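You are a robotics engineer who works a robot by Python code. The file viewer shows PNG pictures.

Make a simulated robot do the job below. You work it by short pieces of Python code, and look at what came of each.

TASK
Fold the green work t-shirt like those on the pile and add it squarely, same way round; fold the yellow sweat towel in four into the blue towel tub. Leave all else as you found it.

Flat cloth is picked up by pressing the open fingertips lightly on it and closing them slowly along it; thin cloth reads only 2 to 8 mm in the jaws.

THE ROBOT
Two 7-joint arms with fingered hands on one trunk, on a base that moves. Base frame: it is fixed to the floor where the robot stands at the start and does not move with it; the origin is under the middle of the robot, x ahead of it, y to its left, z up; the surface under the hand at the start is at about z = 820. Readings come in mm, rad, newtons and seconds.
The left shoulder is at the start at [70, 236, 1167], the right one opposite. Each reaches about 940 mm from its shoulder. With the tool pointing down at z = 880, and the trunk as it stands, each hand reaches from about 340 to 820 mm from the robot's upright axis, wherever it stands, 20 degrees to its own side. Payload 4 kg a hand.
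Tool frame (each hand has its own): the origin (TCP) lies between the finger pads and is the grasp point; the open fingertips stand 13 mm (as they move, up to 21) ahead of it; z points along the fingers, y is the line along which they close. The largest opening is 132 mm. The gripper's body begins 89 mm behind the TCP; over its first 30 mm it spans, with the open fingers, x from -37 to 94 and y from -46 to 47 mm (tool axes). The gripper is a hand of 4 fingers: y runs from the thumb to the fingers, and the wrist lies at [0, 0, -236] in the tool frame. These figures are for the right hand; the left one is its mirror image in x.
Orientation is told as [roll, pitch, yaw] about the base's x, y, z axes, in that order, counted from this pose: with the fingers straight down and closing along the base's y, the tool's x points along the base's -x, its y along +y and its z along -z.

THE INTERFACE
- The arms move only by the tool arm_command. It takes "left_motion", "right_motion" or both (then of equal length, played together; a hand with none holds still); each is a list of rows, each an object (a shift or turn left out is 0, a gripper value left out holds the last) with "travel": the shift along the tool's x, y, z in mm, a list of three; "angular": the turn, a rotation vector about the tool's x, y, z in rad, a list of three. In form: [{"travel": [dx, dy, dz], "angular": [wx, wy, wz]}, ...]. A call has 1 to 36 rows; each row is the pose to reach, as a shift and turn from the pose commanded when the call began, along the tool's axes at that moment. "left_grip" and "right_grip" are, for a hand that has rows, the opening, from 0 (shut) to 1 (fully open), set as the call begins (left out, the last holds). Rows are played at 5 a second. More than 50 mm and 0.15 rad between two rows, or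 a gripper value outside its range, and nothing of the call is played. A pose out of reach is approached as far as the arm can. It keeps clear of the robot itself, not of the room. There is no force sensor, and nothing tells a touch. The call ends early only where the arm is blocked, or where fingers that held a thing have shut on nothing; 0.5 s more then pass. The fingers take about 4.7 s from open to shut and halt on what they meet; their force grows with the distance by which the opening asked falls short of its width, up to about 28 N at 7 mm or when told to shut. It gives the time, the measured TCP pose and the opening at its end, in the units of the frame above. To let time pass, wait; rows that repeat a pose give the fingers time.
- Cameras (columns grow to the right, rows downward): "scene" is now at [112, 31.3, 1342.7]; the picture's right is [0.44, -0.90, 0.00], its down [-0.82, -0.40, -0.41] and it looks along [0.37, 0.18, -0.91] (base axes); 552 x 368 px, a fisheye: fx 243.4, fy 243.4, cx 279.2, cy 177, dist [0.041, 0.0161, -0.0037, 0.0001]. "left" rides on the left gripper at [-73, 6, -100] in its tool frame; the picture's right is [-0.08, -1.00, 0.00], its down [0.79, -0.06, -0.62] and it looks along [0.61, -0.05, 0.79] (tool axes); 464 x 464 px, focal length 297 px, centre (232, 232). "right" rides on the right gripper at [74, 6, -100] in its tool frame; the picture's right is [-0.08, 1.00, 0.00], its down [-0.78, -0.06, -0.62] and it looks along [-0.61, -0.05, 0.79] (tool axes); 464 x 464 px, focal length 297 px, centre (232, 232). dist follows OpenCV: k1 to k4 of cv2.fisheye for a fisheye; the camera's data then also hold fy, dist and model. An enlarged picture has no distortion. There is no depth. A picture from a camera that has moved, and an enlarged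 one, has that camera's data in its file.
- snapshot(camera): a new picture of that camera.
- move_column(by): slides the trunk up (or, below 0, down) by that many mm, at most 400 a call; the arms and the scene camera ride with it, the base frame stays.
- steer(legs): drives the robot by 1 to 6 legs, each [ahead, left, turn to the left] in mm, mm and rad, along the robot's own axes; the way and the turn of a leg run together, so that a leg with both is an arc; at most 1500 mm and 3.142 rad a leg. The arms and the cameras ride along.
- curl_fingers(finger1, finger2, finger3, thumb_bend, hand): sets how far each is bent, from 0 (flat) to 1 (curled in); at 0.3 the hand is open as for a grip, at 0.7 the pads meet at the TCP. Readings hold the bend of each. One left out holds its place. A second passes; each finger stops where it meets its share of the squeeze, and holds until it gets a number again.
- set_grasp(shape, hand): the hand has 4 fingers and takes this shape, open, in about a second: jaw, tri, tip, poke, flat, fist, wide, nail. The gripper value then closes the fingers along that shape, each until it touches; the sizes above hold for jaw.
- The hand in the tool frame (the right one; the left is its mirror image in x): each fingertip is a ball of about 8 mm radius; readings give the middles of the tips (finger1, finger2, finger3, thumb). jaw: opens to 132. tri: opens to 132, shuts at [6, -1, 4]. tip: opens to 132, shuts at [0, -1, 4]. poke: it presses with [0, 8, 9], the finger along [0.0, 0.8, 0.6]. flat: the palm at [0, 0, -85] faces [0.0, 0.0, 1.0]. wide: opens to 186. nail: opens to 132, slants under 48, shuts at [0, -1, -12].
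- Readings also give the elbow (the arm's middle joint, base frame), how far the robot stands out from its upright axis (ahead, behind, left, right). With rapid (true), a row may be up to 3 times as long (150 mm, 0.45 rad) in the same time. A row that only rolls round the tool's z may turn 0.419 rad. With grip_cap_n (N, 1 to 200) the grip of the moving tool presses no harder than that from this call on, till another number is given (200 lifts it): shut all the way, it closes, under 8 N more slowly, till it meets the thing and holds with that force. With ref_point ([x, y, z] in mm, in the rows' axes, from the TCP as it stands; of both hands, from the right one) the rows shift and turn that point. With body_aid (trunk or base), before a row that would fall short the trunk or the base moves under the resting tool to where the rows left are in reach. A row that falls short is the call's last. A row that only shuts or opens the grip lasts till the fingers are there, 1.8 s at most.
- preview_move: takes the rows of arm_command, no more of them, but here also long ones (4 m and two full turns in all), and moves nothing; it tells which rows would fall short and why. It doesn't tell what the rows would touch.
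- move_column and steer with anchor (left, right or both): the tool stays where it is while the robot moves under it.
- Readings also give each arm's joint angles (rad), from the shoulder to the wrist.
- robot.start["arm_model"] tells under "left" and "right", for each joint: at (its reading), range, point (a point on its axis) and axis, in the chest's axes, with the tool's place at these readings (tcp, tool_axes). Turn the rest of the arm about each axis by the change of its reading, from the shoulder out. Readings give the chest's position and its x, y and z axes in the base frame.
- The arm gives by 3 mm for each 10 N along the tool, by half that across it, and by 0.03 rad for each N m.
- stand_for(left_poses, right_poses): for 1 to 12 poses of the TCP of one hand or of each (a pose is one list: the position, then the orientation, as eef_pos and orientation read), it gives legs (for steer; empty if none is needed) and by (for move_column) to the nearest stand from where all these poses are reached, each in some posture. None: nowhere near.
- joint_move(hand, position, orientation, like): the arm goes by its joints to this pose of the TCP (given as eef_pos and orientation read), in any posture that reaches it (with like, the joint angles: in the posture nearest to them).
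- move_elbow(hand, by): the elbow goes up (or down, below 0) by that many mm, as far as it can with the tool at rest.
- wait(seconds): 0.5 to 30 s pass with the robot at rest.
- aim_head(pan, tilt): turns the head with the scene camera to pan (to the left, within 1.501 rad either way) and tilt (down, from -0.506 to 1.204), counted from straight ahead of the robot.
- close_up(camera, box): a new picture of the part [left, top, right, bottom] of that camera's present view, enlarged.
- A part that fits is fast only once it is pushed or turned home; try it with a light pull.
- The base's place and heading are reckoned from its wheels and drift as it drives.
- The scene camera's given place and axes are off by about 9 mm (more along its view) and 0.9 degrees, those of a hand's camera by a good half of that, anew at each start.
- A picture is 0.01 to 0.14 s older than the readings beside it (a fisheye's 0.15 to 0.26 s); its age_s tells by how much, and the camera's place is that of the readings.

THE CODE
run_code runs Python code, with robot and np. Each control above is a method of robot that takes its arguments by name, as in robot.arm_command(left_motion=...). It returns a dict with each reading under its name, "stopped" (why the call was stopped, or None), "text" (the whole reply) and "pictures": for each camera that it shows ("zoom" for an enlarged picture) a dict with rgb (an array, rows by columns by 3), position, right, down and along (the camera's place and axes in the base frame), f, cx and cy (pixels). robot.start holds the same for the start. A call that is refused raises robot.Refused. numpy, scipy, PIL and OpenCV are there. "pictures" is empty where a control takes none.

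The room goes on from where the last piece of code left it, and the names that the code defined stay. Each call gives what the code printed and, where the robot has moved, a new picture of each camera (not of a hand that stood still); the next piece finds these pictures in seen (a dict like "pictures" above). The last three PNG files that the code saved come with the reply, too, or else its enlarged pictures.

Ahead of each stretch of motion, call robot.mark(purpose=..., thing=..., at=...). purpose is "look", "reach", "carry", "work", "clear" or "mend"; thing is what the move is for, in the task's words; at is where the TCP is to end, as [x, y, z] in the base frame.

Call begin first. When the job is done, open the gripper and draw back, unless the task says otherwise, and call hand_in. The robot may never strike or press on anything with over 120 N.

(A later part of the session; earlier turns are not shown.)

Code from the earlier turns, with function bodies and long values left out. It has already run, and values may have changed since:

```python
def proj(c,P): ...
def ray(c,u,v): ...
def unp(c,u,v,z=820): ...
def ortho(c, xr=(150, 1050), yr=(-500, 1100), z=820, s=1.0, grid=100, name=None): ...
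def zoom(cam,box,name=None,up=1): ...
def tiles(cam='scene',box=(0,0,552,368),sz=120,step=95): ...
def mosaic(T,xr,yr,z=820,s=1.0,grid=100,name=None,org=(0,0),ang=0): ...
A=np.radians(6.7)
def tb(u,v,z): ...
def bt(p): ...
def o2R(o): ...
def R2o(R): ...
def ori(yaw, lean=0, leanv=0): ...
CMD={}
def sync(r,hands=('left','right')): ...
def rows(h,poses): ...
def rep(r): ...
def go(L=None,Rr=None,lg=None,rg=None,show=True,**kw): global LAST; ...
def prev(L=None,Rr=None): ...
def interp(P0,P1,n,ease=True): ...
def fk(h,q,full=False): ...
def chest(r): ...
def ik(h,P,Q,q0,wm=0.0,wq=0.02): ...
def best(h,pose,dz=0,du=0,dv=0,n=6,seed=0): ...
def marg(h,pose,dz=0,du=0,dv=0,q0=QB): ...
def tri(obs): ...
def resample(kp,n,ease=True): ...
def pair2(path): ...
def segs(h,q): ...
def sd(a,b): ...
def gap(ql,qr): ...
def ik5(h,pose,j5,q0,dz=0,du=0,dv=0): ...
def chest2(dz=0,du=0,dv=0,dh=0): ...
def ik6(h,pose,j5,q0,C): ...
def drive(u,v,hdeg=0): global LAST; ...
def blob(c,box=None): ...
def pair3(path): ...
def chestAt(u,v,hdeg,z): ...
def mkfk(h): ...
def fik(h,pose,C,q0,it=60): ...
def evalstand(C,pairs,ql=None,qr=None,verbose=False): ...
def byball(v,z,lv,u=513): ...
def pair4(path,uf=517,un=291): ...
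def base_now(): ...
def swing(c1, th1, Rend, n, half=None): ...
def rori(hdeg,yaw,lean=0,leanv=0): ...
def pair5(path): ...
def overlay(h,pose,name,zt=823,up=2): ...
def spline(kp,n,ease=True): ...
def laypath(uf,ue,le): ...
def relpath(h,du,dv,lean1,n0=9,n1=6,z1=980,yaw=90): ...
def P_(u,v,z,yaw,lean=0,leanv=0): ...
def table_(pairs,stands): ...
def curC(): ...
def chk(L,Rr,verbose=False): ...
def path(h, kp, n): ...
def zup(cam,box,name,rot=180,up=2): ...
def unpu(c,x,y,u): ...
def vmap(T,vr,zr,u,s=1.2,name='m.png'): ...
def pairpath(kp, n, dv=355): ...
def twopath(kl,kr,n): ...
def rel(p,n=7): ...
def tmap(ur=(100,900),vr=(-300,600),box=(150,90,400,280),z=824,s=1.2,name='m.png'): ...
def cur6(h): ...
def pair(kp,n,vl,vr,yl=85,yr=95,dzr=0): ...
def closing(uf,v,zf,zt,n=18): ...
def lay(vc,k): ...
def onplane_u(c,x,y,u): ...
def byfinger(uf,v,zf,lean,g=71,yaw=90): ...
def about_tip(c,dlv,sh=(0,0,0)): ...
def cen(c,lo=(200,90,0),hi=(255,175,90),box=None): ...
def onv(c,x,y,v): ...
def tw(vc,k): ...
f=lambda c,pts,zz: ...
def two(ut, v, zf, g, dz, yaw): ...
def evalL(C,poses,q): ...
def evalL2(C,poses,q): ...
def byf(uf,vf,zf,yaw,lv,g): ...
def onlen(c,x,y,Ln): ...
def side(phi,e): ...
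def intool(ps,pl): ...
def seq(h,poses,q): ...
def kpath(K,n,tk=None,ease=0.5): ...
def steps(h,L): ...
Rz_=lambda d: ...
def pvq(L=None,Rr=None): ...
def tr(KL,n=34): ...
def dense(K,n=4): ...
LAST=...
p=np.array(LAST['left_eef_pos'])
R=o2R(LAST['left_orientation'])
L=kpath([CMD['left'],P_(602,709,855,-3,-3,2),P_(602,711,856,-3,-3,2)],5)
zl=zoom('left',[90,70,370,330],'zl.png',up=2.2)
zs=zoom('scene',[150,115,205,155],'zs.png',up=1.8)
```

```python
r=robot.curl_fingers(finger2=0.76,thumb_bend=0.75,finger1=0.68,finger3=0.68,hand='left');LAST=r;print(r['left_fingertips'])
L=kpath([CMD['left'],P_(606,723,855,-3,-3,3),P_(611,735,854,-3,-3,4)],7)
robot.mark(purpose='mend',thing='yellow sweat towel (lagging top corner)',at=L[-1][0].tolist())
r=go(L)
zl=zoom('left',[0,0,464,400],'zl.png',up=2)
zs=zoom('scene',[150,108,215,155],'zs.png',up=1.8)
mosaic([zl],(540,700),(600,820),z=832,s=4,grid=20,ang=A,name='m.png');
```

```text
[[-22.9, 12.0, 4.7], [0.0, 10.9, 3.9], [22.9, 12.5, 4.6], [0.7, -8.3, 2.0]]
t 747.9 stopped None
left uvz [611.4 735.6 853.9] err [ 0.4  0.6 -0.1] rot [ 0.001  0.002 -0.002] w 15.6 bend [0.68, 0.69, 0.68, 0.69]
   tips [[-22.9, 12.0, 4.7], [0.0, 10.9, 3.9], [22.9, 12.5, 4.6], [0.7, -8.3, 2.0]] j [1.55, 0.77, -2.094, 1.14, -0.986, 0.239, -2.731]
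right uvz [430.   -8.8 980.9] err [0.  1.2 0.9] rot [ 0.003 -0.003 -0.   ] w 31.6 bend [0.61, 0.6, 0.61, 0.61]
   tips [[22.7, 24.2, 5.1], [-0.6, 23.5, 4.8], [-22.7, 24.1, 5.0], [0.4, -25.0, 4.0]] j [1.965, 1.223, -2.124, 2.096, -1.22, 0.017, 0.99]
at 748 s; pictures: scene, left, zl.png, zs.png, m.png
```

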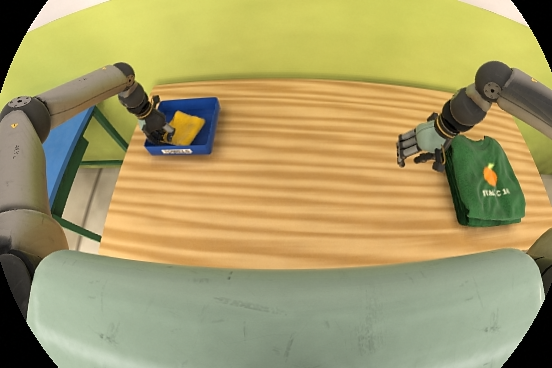

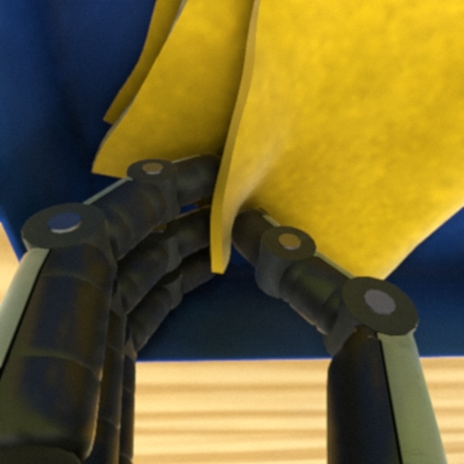

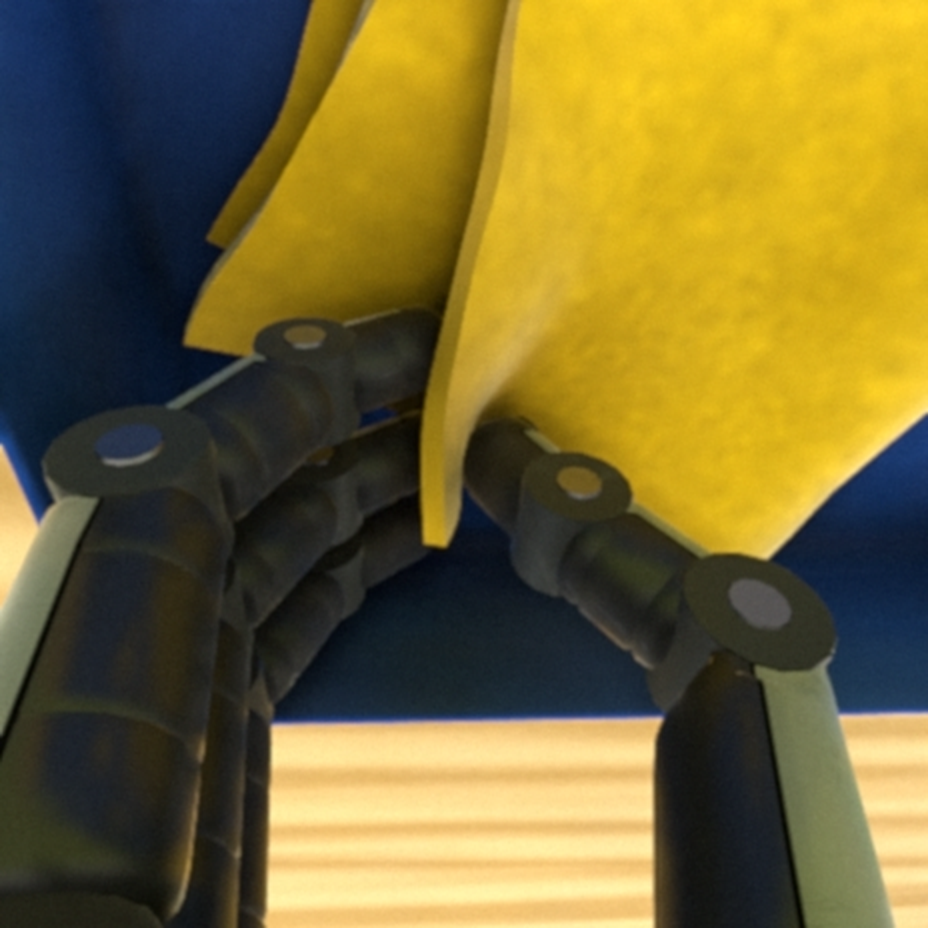

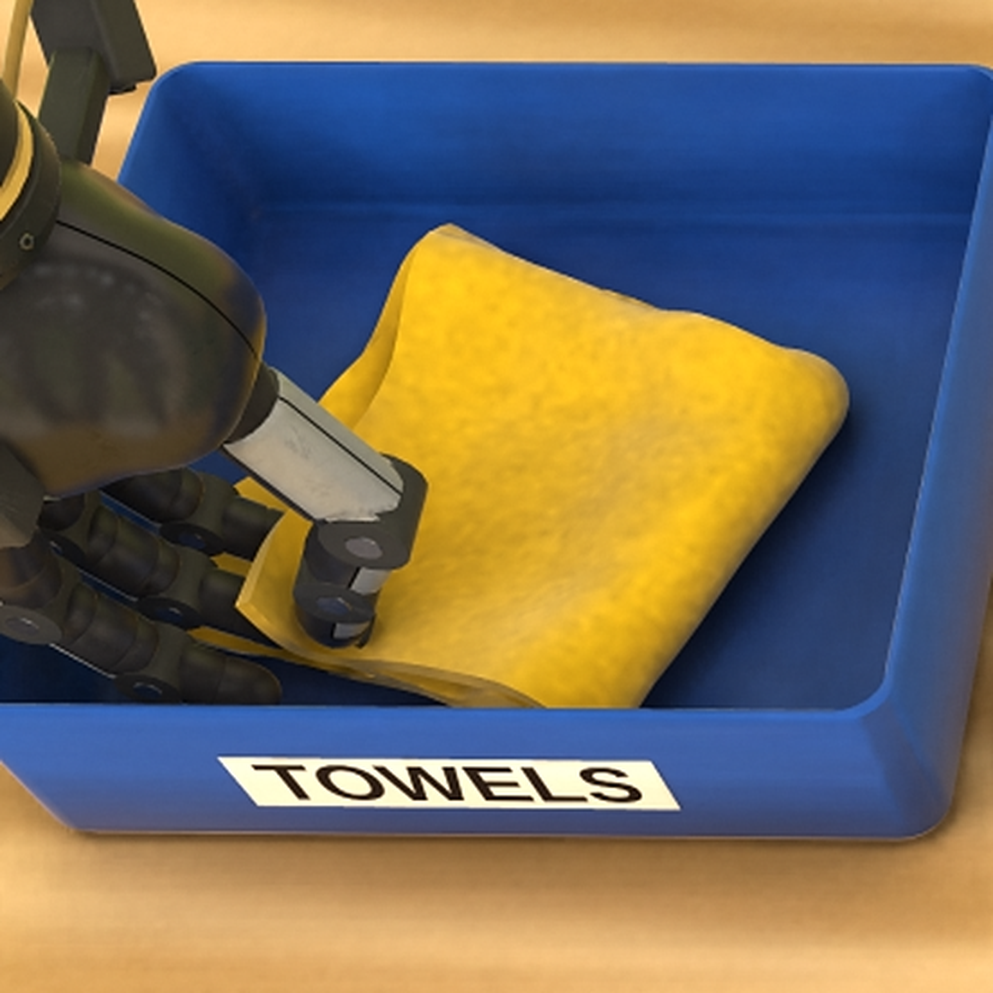

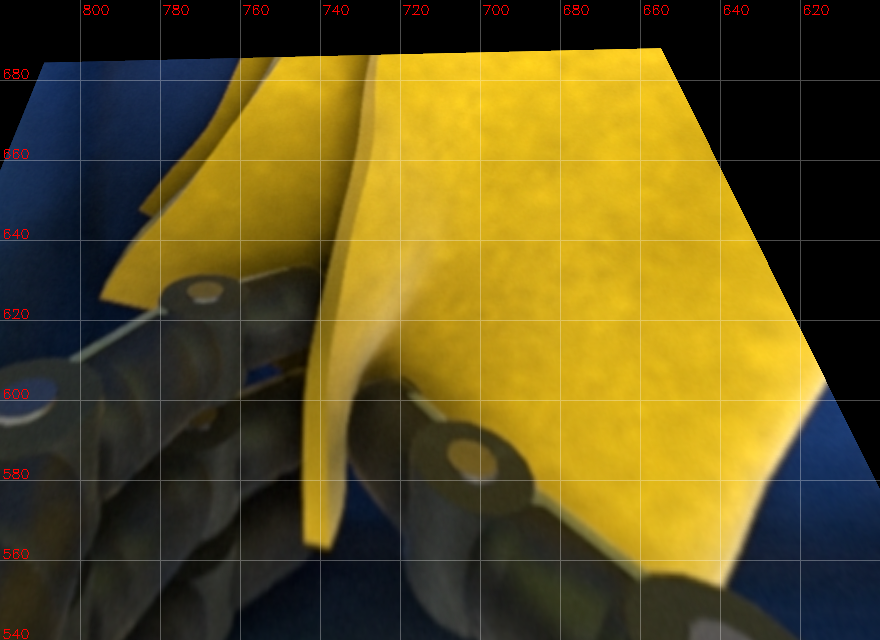

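```python
robot.mark(purpose='clear',thing='yellow sweat towel',at=tb(640,745,925).tolist())
r=robot.curl_fingers(finger2=0.65,thumb_bend=0.65,finger1=0.65,finger3=0.65,hand='left');LAST=r
L=kpath([CMD['left'],P_(613,743,868,-3,-3,2),P_(622,760,885,-3,-3,0),P_(655,745,935,-10,-3,0)],11)
t=pvq(L);print(t)
r=go(L,lg=None)
zl=zoom('left',[0,0,464,400],'zl.png',up=2)
zs=zoom('scene',[150,105,215,155],'zs.png',up=1.8)
mosaic([zl],(540,780),(560,820),z=832,s=3.5,grid=50,ang=A,name='m.png');
```

```text
every row is in reach
t 752.1 stopped None
left uvz [654.8 745.1 934.2] err [-0.2  0.1 -0.8] rot [-0.002  0.001 -0.002] w 26.4 bend [0.65, 0.65, 0.65, 0.65]
   tips [[-22.8, 16.1, 5.6], [-0.5, 15.9, 5.2], [22.9, 15.9, 4.4], [-0.3, -17.9, 4.0]] j [1.695, 0.656, -2.155, 0.993, -1.131, 0.335, -2.899]
right uvz [430.1  -8.9 980.9] err [0.1 1.1 0.9] rot [ 0.003 -0.003 -0.   ] w 31.6 bend [0.61, 0.6, 0.61, 0.61]
   tips [[22.7, 24.2, 5.1], [-0.6, 23.5, 4.8], [-22.7, 24.1, 5.0], [0.4, -25.0, 4.0]] j [1.965, 1.223, -2.124, 2.098, -1.22, 0.017, 0.99]
at 752 s; pictures: scene, left, zl.png, zs.png, m.png
```

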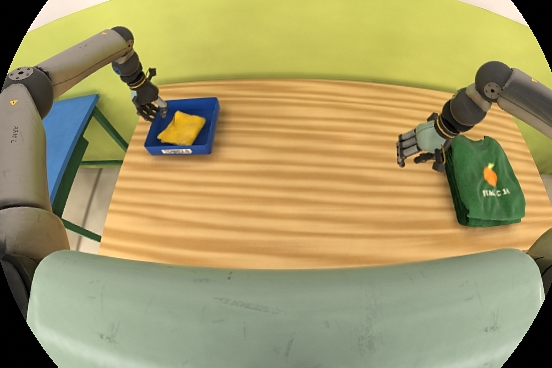

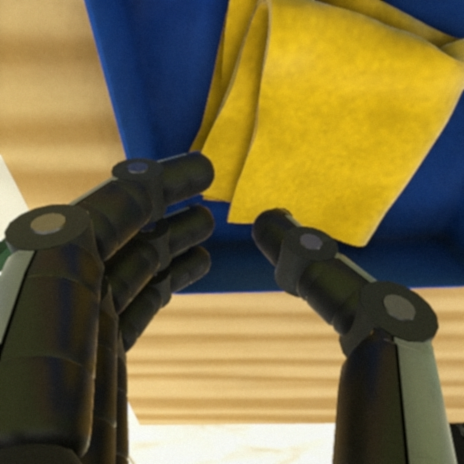

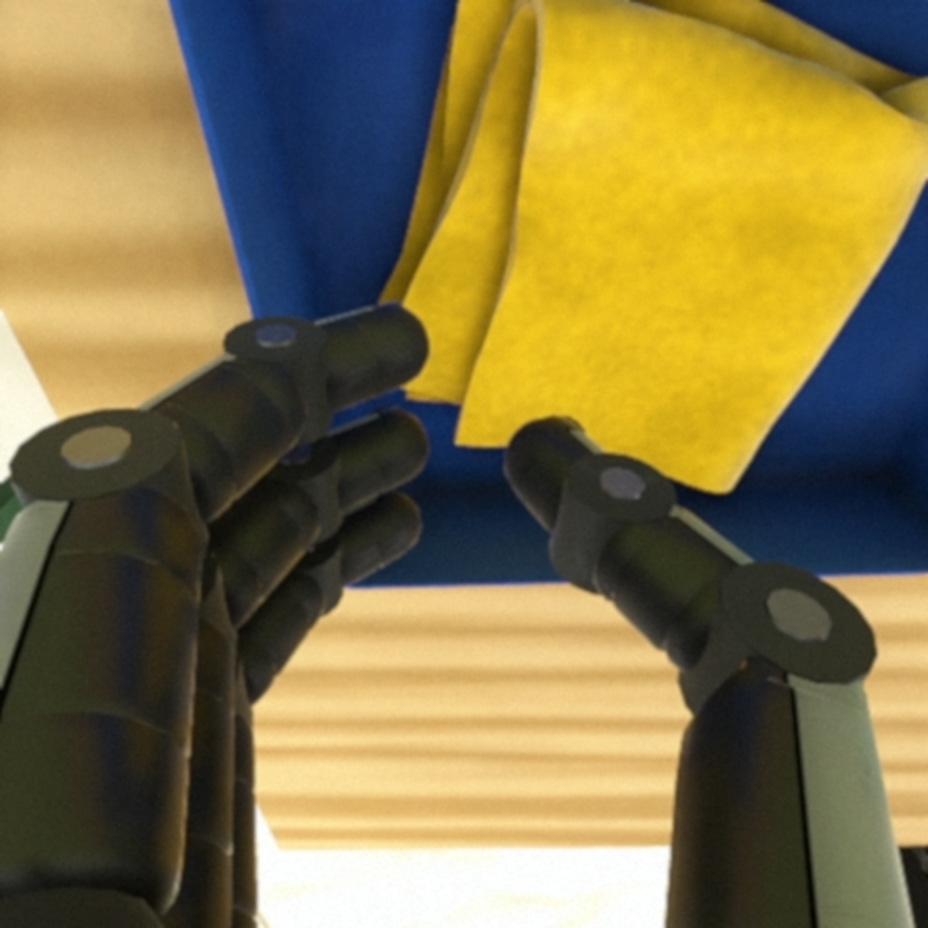

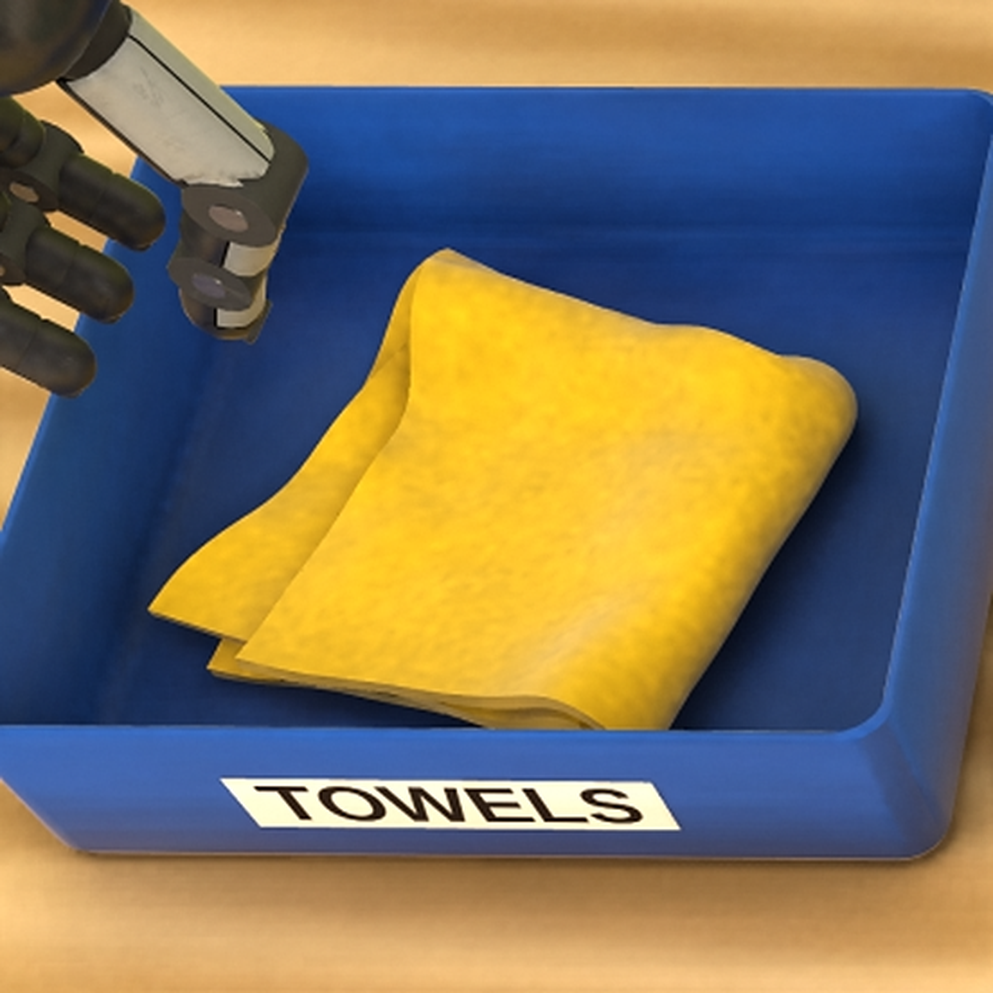

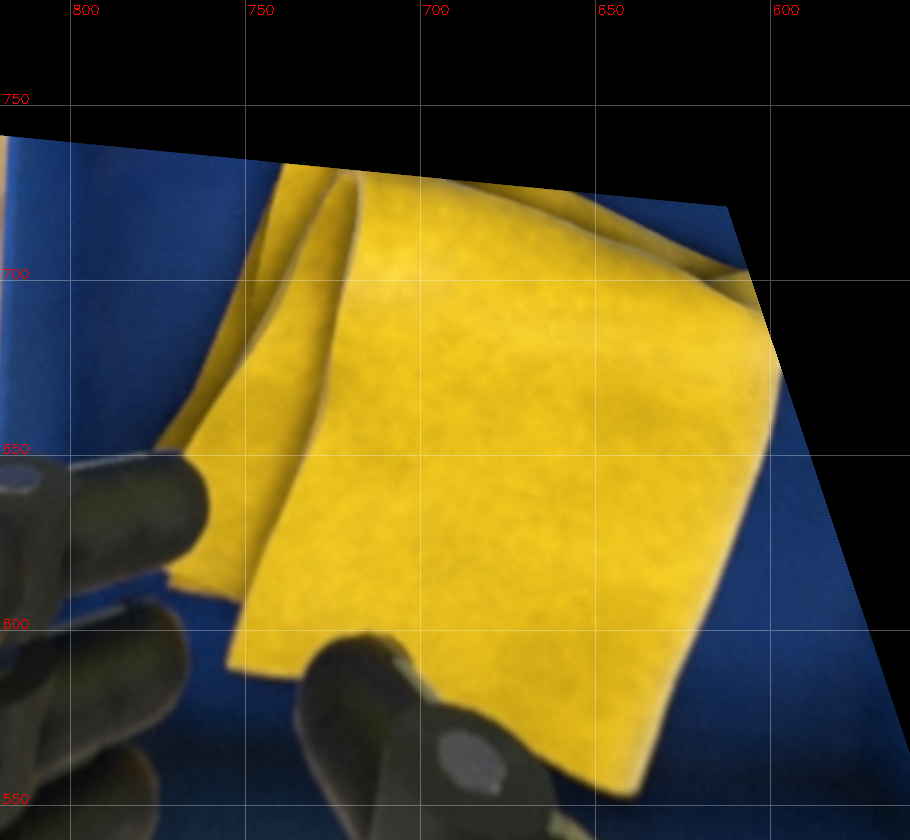

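```python
pL2=unp(zl,405/2,400/2,830);pS2=unp(zs,208/1.8,670/1.8,830);off=pL2-pS2;print('L2',bt(pL2).round(0),'off',bt(off).round(1))
zs_c=dict(zs);zs_c['position']=np.array(zs['position'])+off
print('L4',tri([(zl,455/2,444/2),(zs_c,237/1.8,658/1.8)]))
print('loop',tri([(zl,535/2,5/2),(zs_c,447/1.8,250/1.8)]))
print('L3',f(zs_c,[(148/1.8,610/1.8)],831))
print('outline',f(zs_c,[(447/1.8,250/1.8),(850/1.8,385/1.8),(855/1.8,420/1.8)],838),f(zl,[(730/2,492/2)],838))
mosaic([zs_c],(540,780),(560,820),z=832,s=3.5,grid=50,ang=A,name='m.png');
```

```text
L2 [611. 773. 830.] off [11.7 15.7  0. ]
L4 (array([600.8, 754.1, 849.1]), [[-0.3, 0.2], [0.7, -0.2]])
loop (array([729.7, 720.6, 857.9]), [[0.3, -0.3], [-0.3, 0.1]])
L3 [[630.0, 793.0]]
outline [[749.0, 732.0], [697.0, 612.0], [685.0, 609.0]] [[558.0, 641.0]]
at 752 s; pictures: m.png
```

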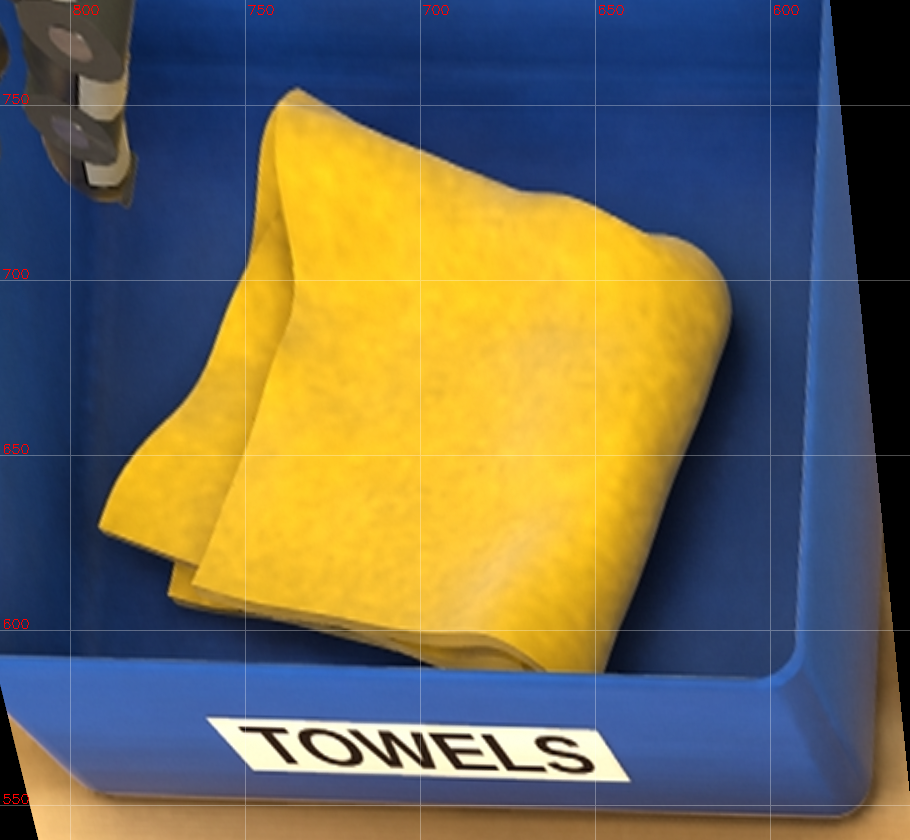

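```python
L=kpath([CMD['left'],P_(622,736,905,-12,-4,-4),P_(606,730,866,-14,-4,-6)],9)
t=pvq(L);print(t,steps('left',L))
if 'every row' in t:
    robot.mark(purpose='mend',thing='yellow sweat towel (take it up by a corner to refold)',at=tb(606,730,849).tolist())
    r=go(L,lg=0.24)
    zl=zoom('left',[90,70,370,330],'zl.png',up=2.2)
    zs=zoom('scene',[145,115,195,155],'zs.png',up=1.8)
    mosaic([zl],(540,700),(660,820),z=847,s=5,grid=20,ang=A,name='m.png');
```

```text
every row is in reach (np.float64(11.8), 0.021)
t 754.2 stopped None
left uvz [605.9 730.1 865.4] err [-0.1  0.1 -0.6] rot [-0.005  0.002  0.004] w 30.3 bend [0.6, 0.6, 0.6, 0.61]
   tips [[-23.2, 23.8, 6.6], [-0.6, 24.5, 5.2], [22.8, 24.7, 4.8], [0.2, -24.9, 4.3]] j [1.634, 0.721, -2.192, 1.274, -1.023, 0.084, -2.761]
right uvz [430.2  -9.  980.8] err [0.2 1.  0.8] rot [ 0.003 -0.003 -0.   ] w 31.6 bend [0.61, 0.6, 0.61, 0.61]
   tips [[22.7, 24.2, 5.1], [-0.6, 23.5, 4.8], [-22.7, 24.1, 5.0], [0.4, -25.0, 4.0]] j [1.963, 1.223, -2.124, 2.096, -1.218, 0.016, 0.99]
at 754 s; pictures: scene, left, zl.png, zs.png, m.png
```

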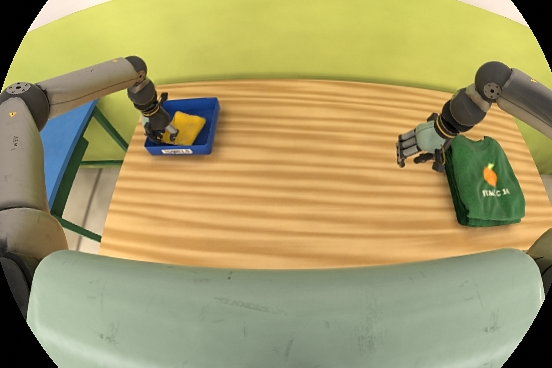

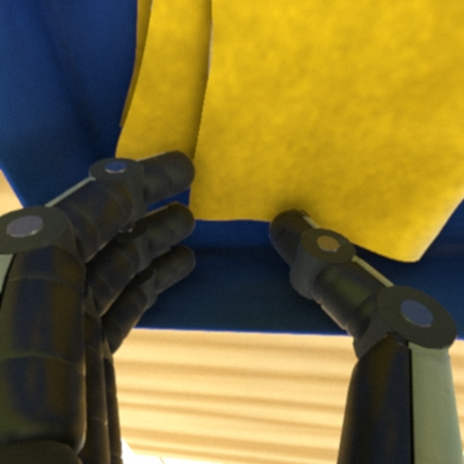

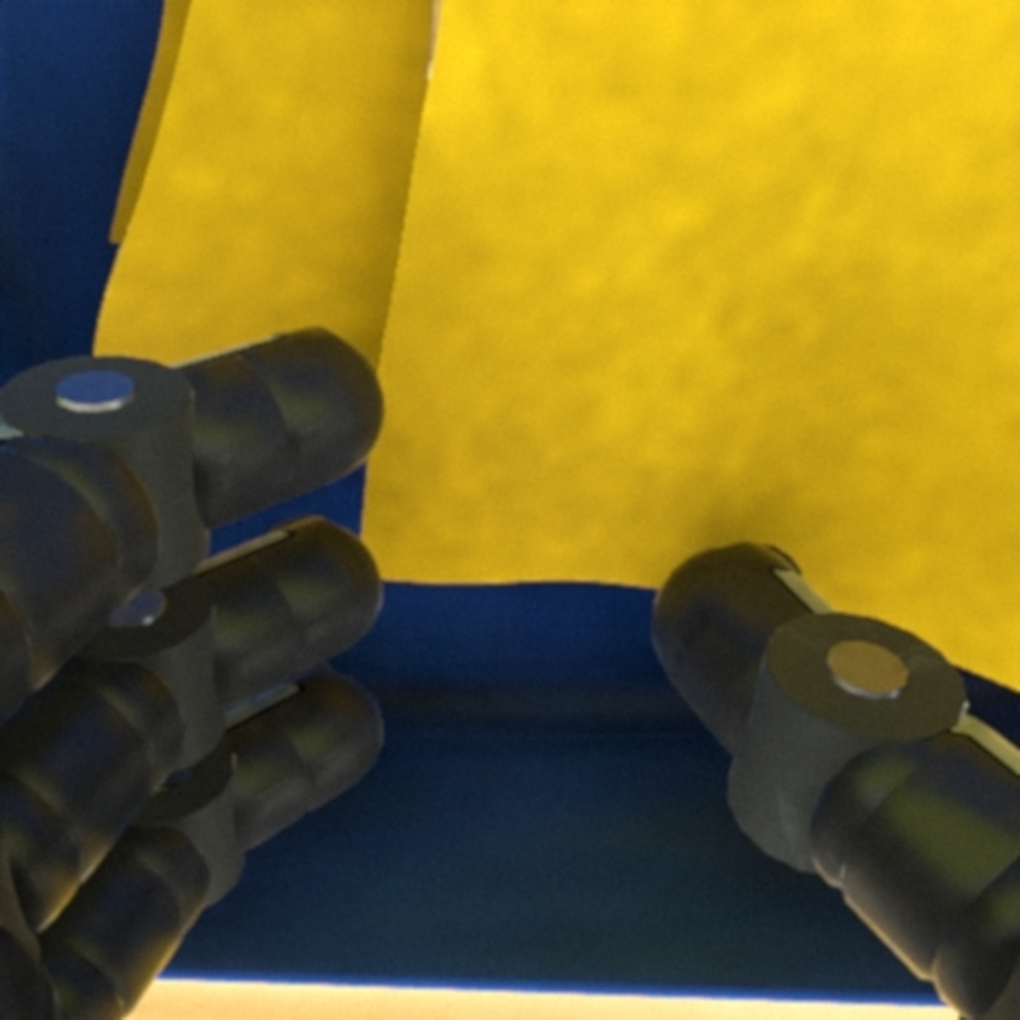

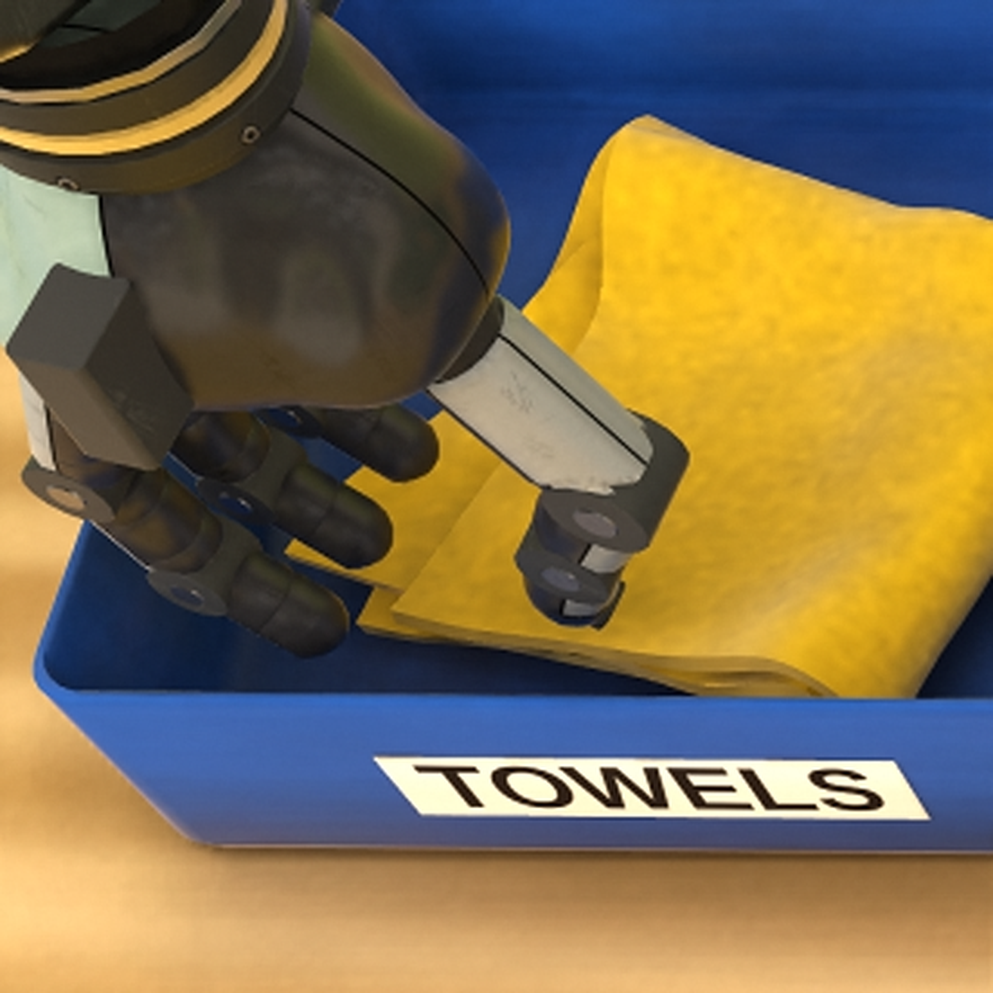

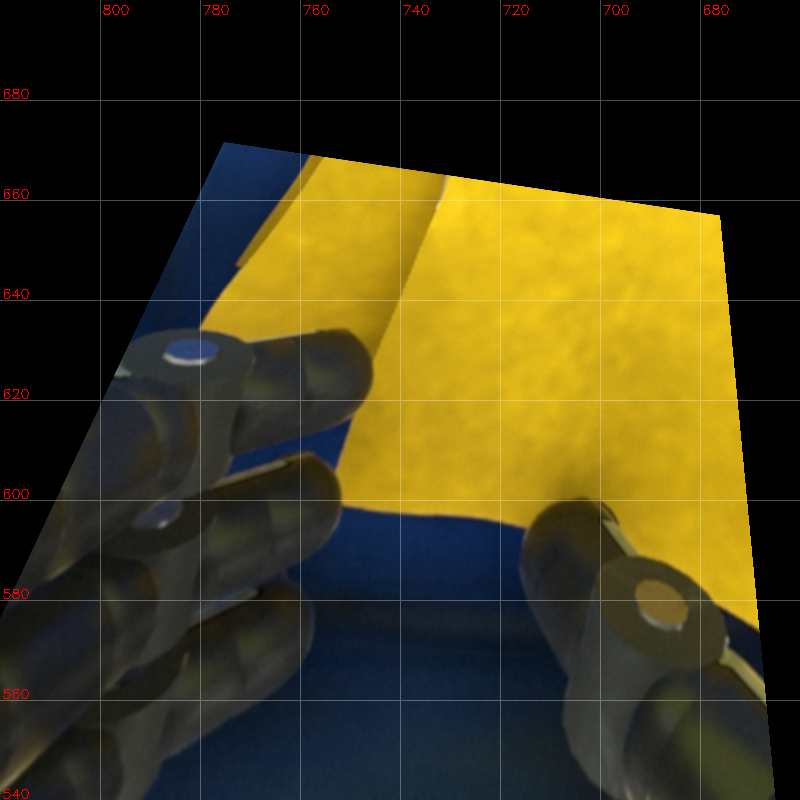

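```python
L=kpath([CMD['left'],P_(611,737,860,-14,-4,-9),P_(612,737,848.5,-14,-4,-9)],6)
r=go(L)
zl0=zoom('left',[90,70,370,330],'zl0.png',up=1.6)
L=[P_(612-0.24*s,737-s,849+0.1*s,-14,-4,-9+0.6*s) for s in [1.5,3.2,4.8,6.2,7,7]]
r=go(L,lg=0.07)
r=robot.curl_fingers(finger2=0.76,thumb_bend=0.75,finger1=0.63,finger3=0.63,hand='left');LAST=r;print(r['left_fingertips'])
zl=zoom('left',[90,70,370,330],'zl.png',up=2)
zs=zoom('scene',[145,115,195,155],'zs.png',up=1.8)
```

```text
t 755.9 stopped None
left uvz [612.  736.6 849.8] err [ 0.  -0.4  1.3] rot [-0.005 -0.006 -0.002] w 31.3 bend [0.6, 0.6, 0.6, 0.6]
   tips [[-23.2, 23.8, 6.6], [-0.6, 24.5, 5.2], [22.8, 24.7, 4.8], [-0.3, -24.7, 2.8]] j [1.597, 0.675, -2.211, 1.216, -1.009, 0.056, -2.761]
right uvz [429.6  -9.4 980.9] err [-0.4  0.6  0.9] rot [ 0.003 -0.003 -0.   ] w 31.6 bend [0.61, 0.6, 0.61, 0.61]
   tips [[22.7, 24.2, 5.1], [-0.6, 23.5, 4.8], [-22.7, 24.1, 5.0], [0.4, -25.0, 4.0]] j [1.963, 1.222, -2.126, 2.094, -1.218, 0.016, 0.99]
t 757.6 stopped None
left uvz [609.6 730.3 849.2] err [-0.8  0.3 -0.5] rot [-0.     0.001  0.003] w 5.4 bend [0.7, 0.67, 0.71, 0.69]
   tips [[-22.7, 7.9, 3.1], [-0.7, 13.0, 5.6], [23.1, 6.9, 3.9], [0.0, -9.1, 1.5]] j [1.595, 0.707, -2.192, 1.225, -0.986, 0.101, -2.782]
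right uvz [430.  -9. 981.] err [-0.  1.  1.] rot [ 0.003 -0.003 -0.   ] w 31.6 bend [0.61, 0.6, 0.61, 0.61]
   tips [[22.7, 24.2, 5.1], [-0.6, 23.5, 4.8], [-22.7, 24.1, 5.0], [0.4, -25.0, 4.0]] j [1.963, 1.223, -2.124, 2.096, -1.218, 0.016, 0.99]
[[-23.3, 18.8, 4.8], [-0.1, 11.3, 4.5], [22.4, 18.9, 4.8], [-0.5, -7.9, 3.0]]
at 759 s; pictures: scene, left, zl0.png, zl.png, zs.png
```

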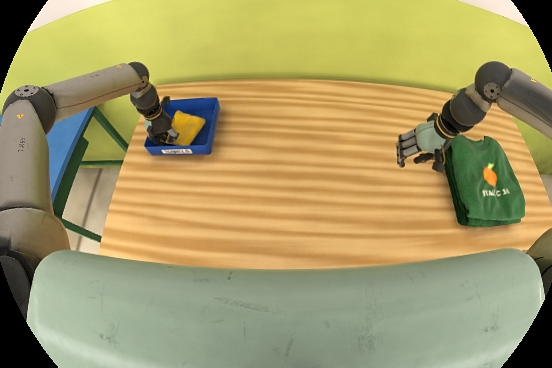

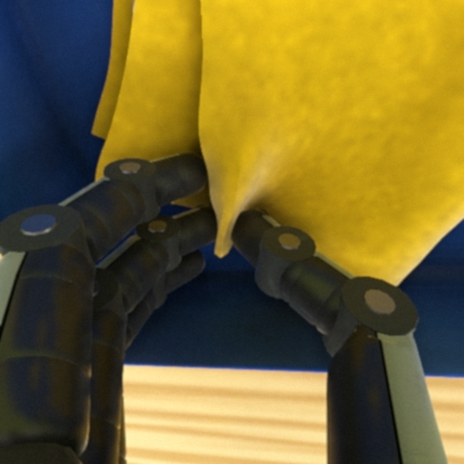

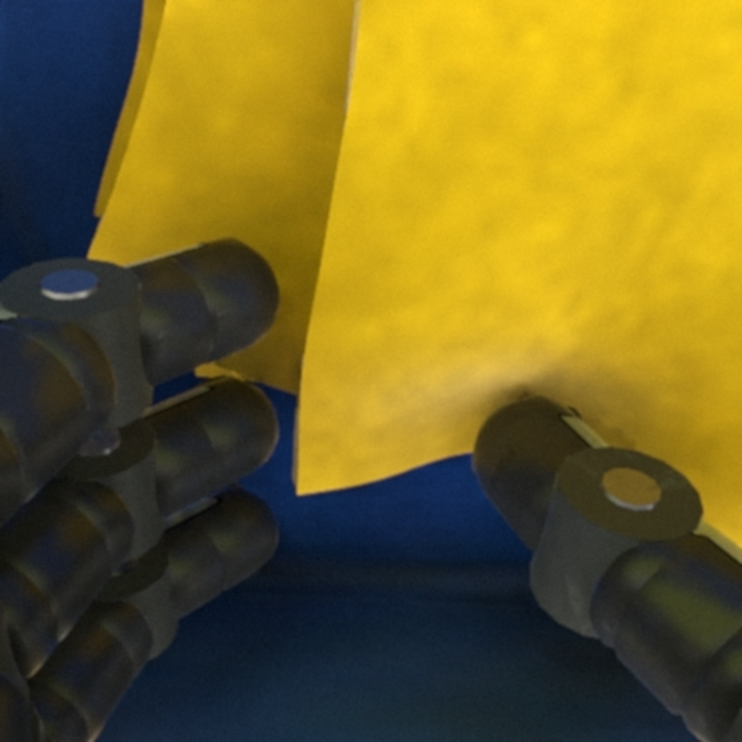

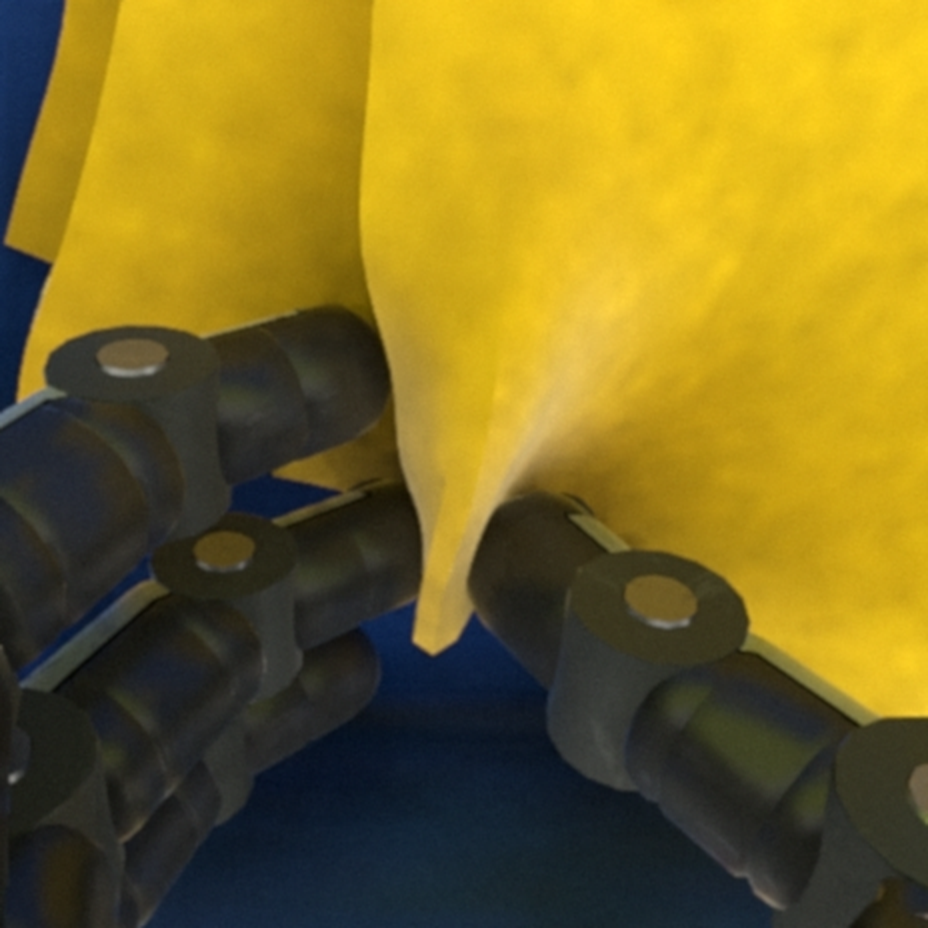

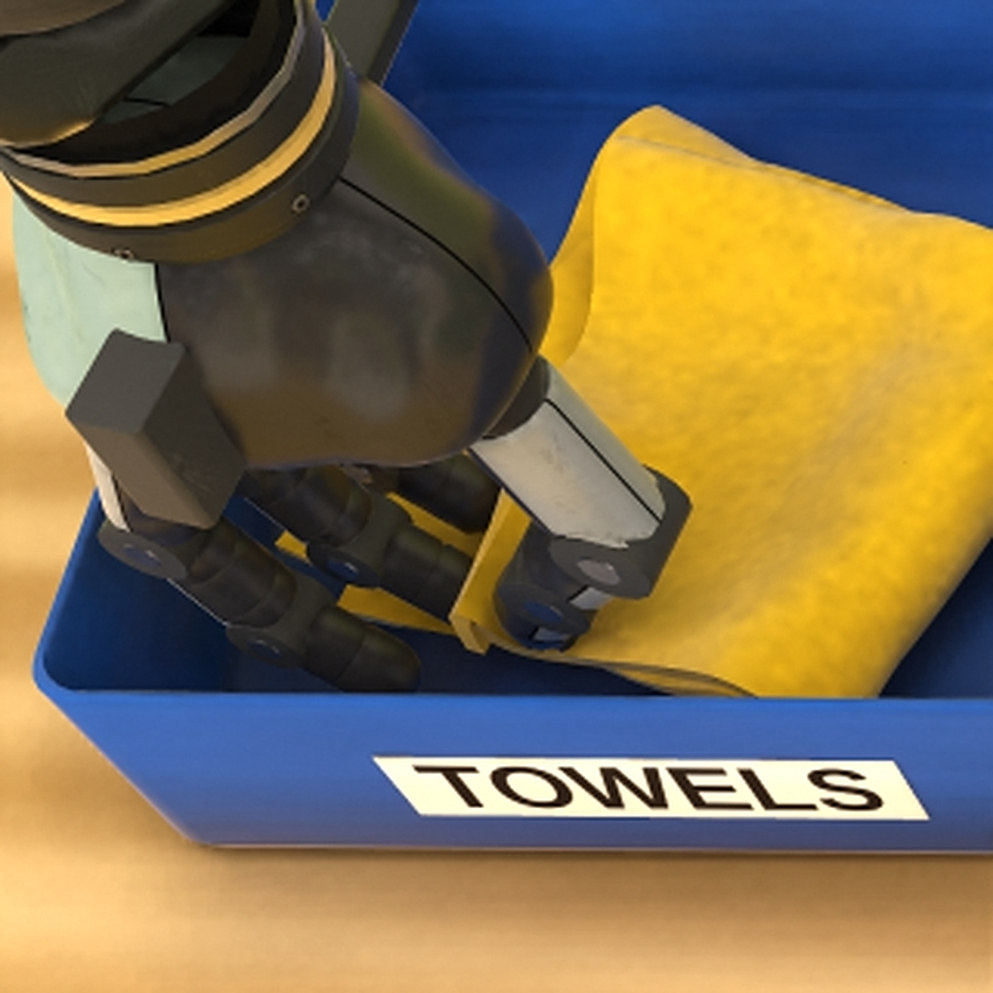

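```python
K=[CMD['left'],P_(618,712,930,-8,-4,0),P_(625,680,1080,15,-4,8),P_(590,590,1205,55,-4,15),P_(520,465,1215,90,-4,18)]
L=kpath(K,32,[0,0.17,0.43,0.72,1])
t=pvq(L);print(t,steps('left',L))
if 'every row' in t:
    robot.mark(purpose='mend',thing='yellow sweat towel (lift it open to refold)',at=L[-1][0].tolist())
    r=go(L)
    zs=zoom('scene',[170,20,320,190],'zs.png',up=1.8)
```

```text
every row is in reach (np.float64(24.6), 0.097)
t 765.9 stopped None
left uvz [ 519.7  466.4 1215.4] err [-0.3  1.4  0.4] rot [-0.003 -0.001 -0.002] w 20.7 bend [0.63, 0.69, 0.63, 0.69]
   tips [[-23.3, 18.8, 4.8], [-0.1, 11.3, 4.5], [22.4, 18.9, 4.8], [-0.5, -7.9, 3.0]] j [2.224, 0.723, -1.857, 1.834, -1.241, 0.569, -0.34]
right uvz [429.9  -9.4 980.8] err [-0.1  0.6  0.8] rot [ 0.003 -0.003 -0.   ] w 31.6 bend [0.61, 0.6, 0.61, 0.61]
   tips [[22.7, 24.2, 5.1], [-0.6, 23.5, 4.8], [-22.7, 24.1, 5.0], [0.4, -25.0, 4.0]] j [1.963, 1.222, -2.126, 2.094, -1.218, 0.017, 0.99]
at 766 s; pictures: scene, left, zs.png
```

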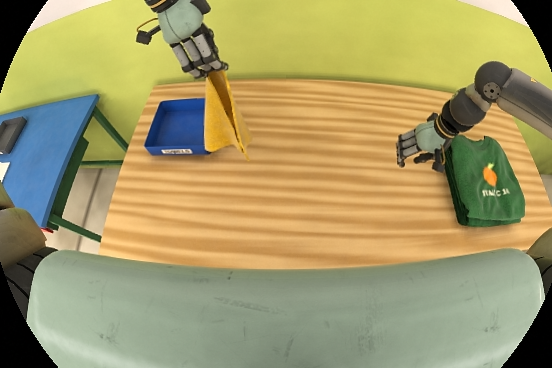

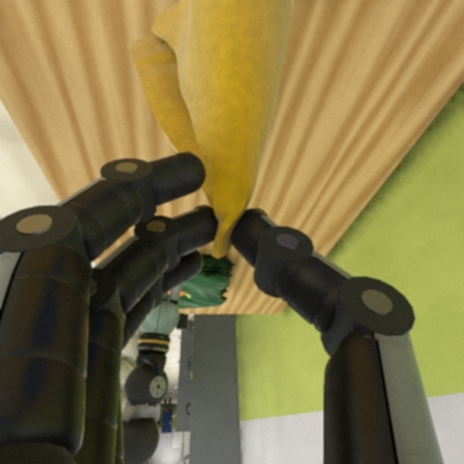

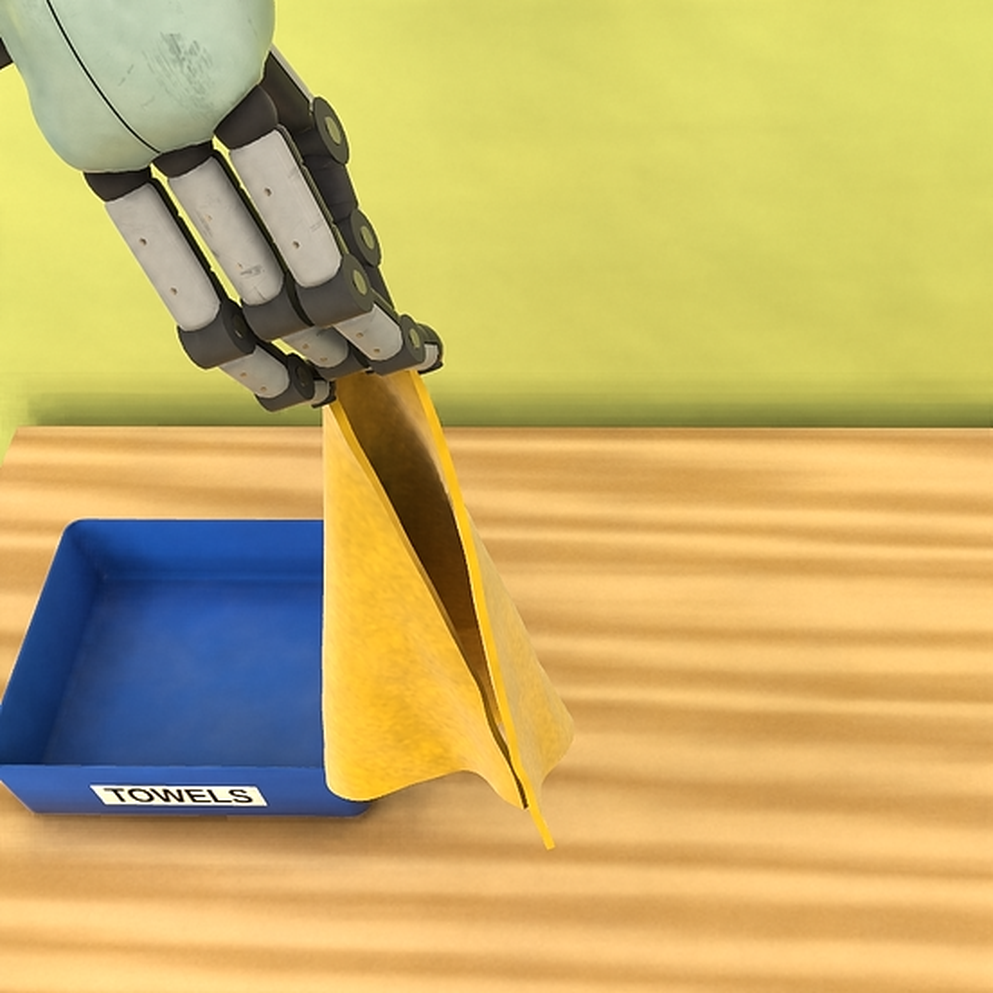

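```python
def onsphere(c,x,y,ctr,rad):
    d=ray(c,x,y);o=np.array(c['position'])-ctr;b=d@o;D=b*b-(o@o-rad*rad)
    return [bt(c['position']+d*(-b+s*np.sqrt(D))).round(0).tolist() for s in (1,-1)] if D>0 else None
ctr=np.array(LAST['left_eef_pos'])-tb(8,7,0)
print(onsphere(zs,550/1.8,848/1.8,ctr,266),onsphere(zs,526/1.8,806/1.8,ctr,262))
K=[CMD['left'],P_(520,470,1215,128,-4,18),P_(520,470,1215,165,-4,18)]
L=kpath(K,18)
Rr=kpath([CMD['right'],P_(470,130,1000,40,-3,-25),P_(505,290,1005,90,0,-48)],18)
print(steps('left',L),steps('right',Rr),chk(L,Rr));t=pvq(L,Rr);print(t)
```

```text
[[428.0, 416.0, 967.0], [261.0, 376.0, 1247.0]] [[458.0, 430.0, 961.0], [266.0, 381.0, 1259.0]]
(np.float64(0.7), 0.091) (np.float64(21.6), 0.127) (np.float64(4.516340289278006e-13), np.float64(0.29886144287007177), 333)
every row is in reach
at 768 s; pictures: scene
```

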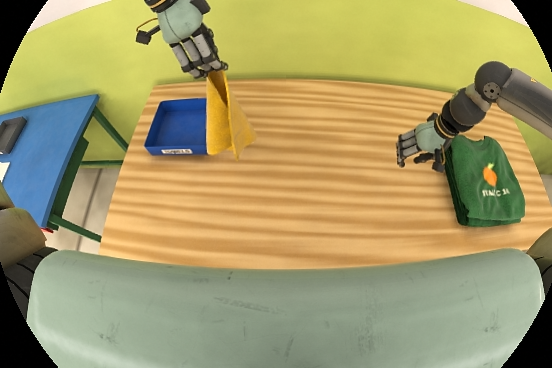

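```python
robot.mark(purpose='reach',thing='yellow sweat towel, second corner',at=tb(520,380,968).tolist())
r=go(L,Rr,rg=0.33)
r=robot.wait(seconds=2);LAST=r
zs=zoom('scene',[190,40,320,180],'zs.png',up=1.8)
zr=zoom('right',[0,0,464,464],'zr.png',up=2)
```

```text
t 772.8 stopped None
left uvz [ 519.8  472.  1214.5] err [-0.2  2.  -0.5] rot [-0.001  0.001 -0.   ] w 20.7 bend [0.63, 0.69, 0.63, 0.69]
   tips [[-23.3, 18.8, 4.8], [-0.1, 11.3, 4.5], [22.4, 18.9, 4.8], [-0.5, -7.9, 3.0]] j [2.225, 0.731, -1.855, 1.833, -1.251, 0.572, 0.958]
right uvz [ 504.9  291.3 1004.9] err [-0.1  1.3 -0.1] rot [ 0.    -0.001 -0.   ] w 43.2 bend [0.57, 0.57, 0.57, 0.57]
   tips [[22.5, 30.1, 4.7], [-0.3, 29.5, 4.7], [-23.9, 28.6, 4.8], [0.6, -30.7, 3.7]] j [1.67, 0.819, -2.014, 1.852, -0.456, 0.391, -0.443]
at 775 s; pictures: scene, right, left, zs.png, zr.png
```

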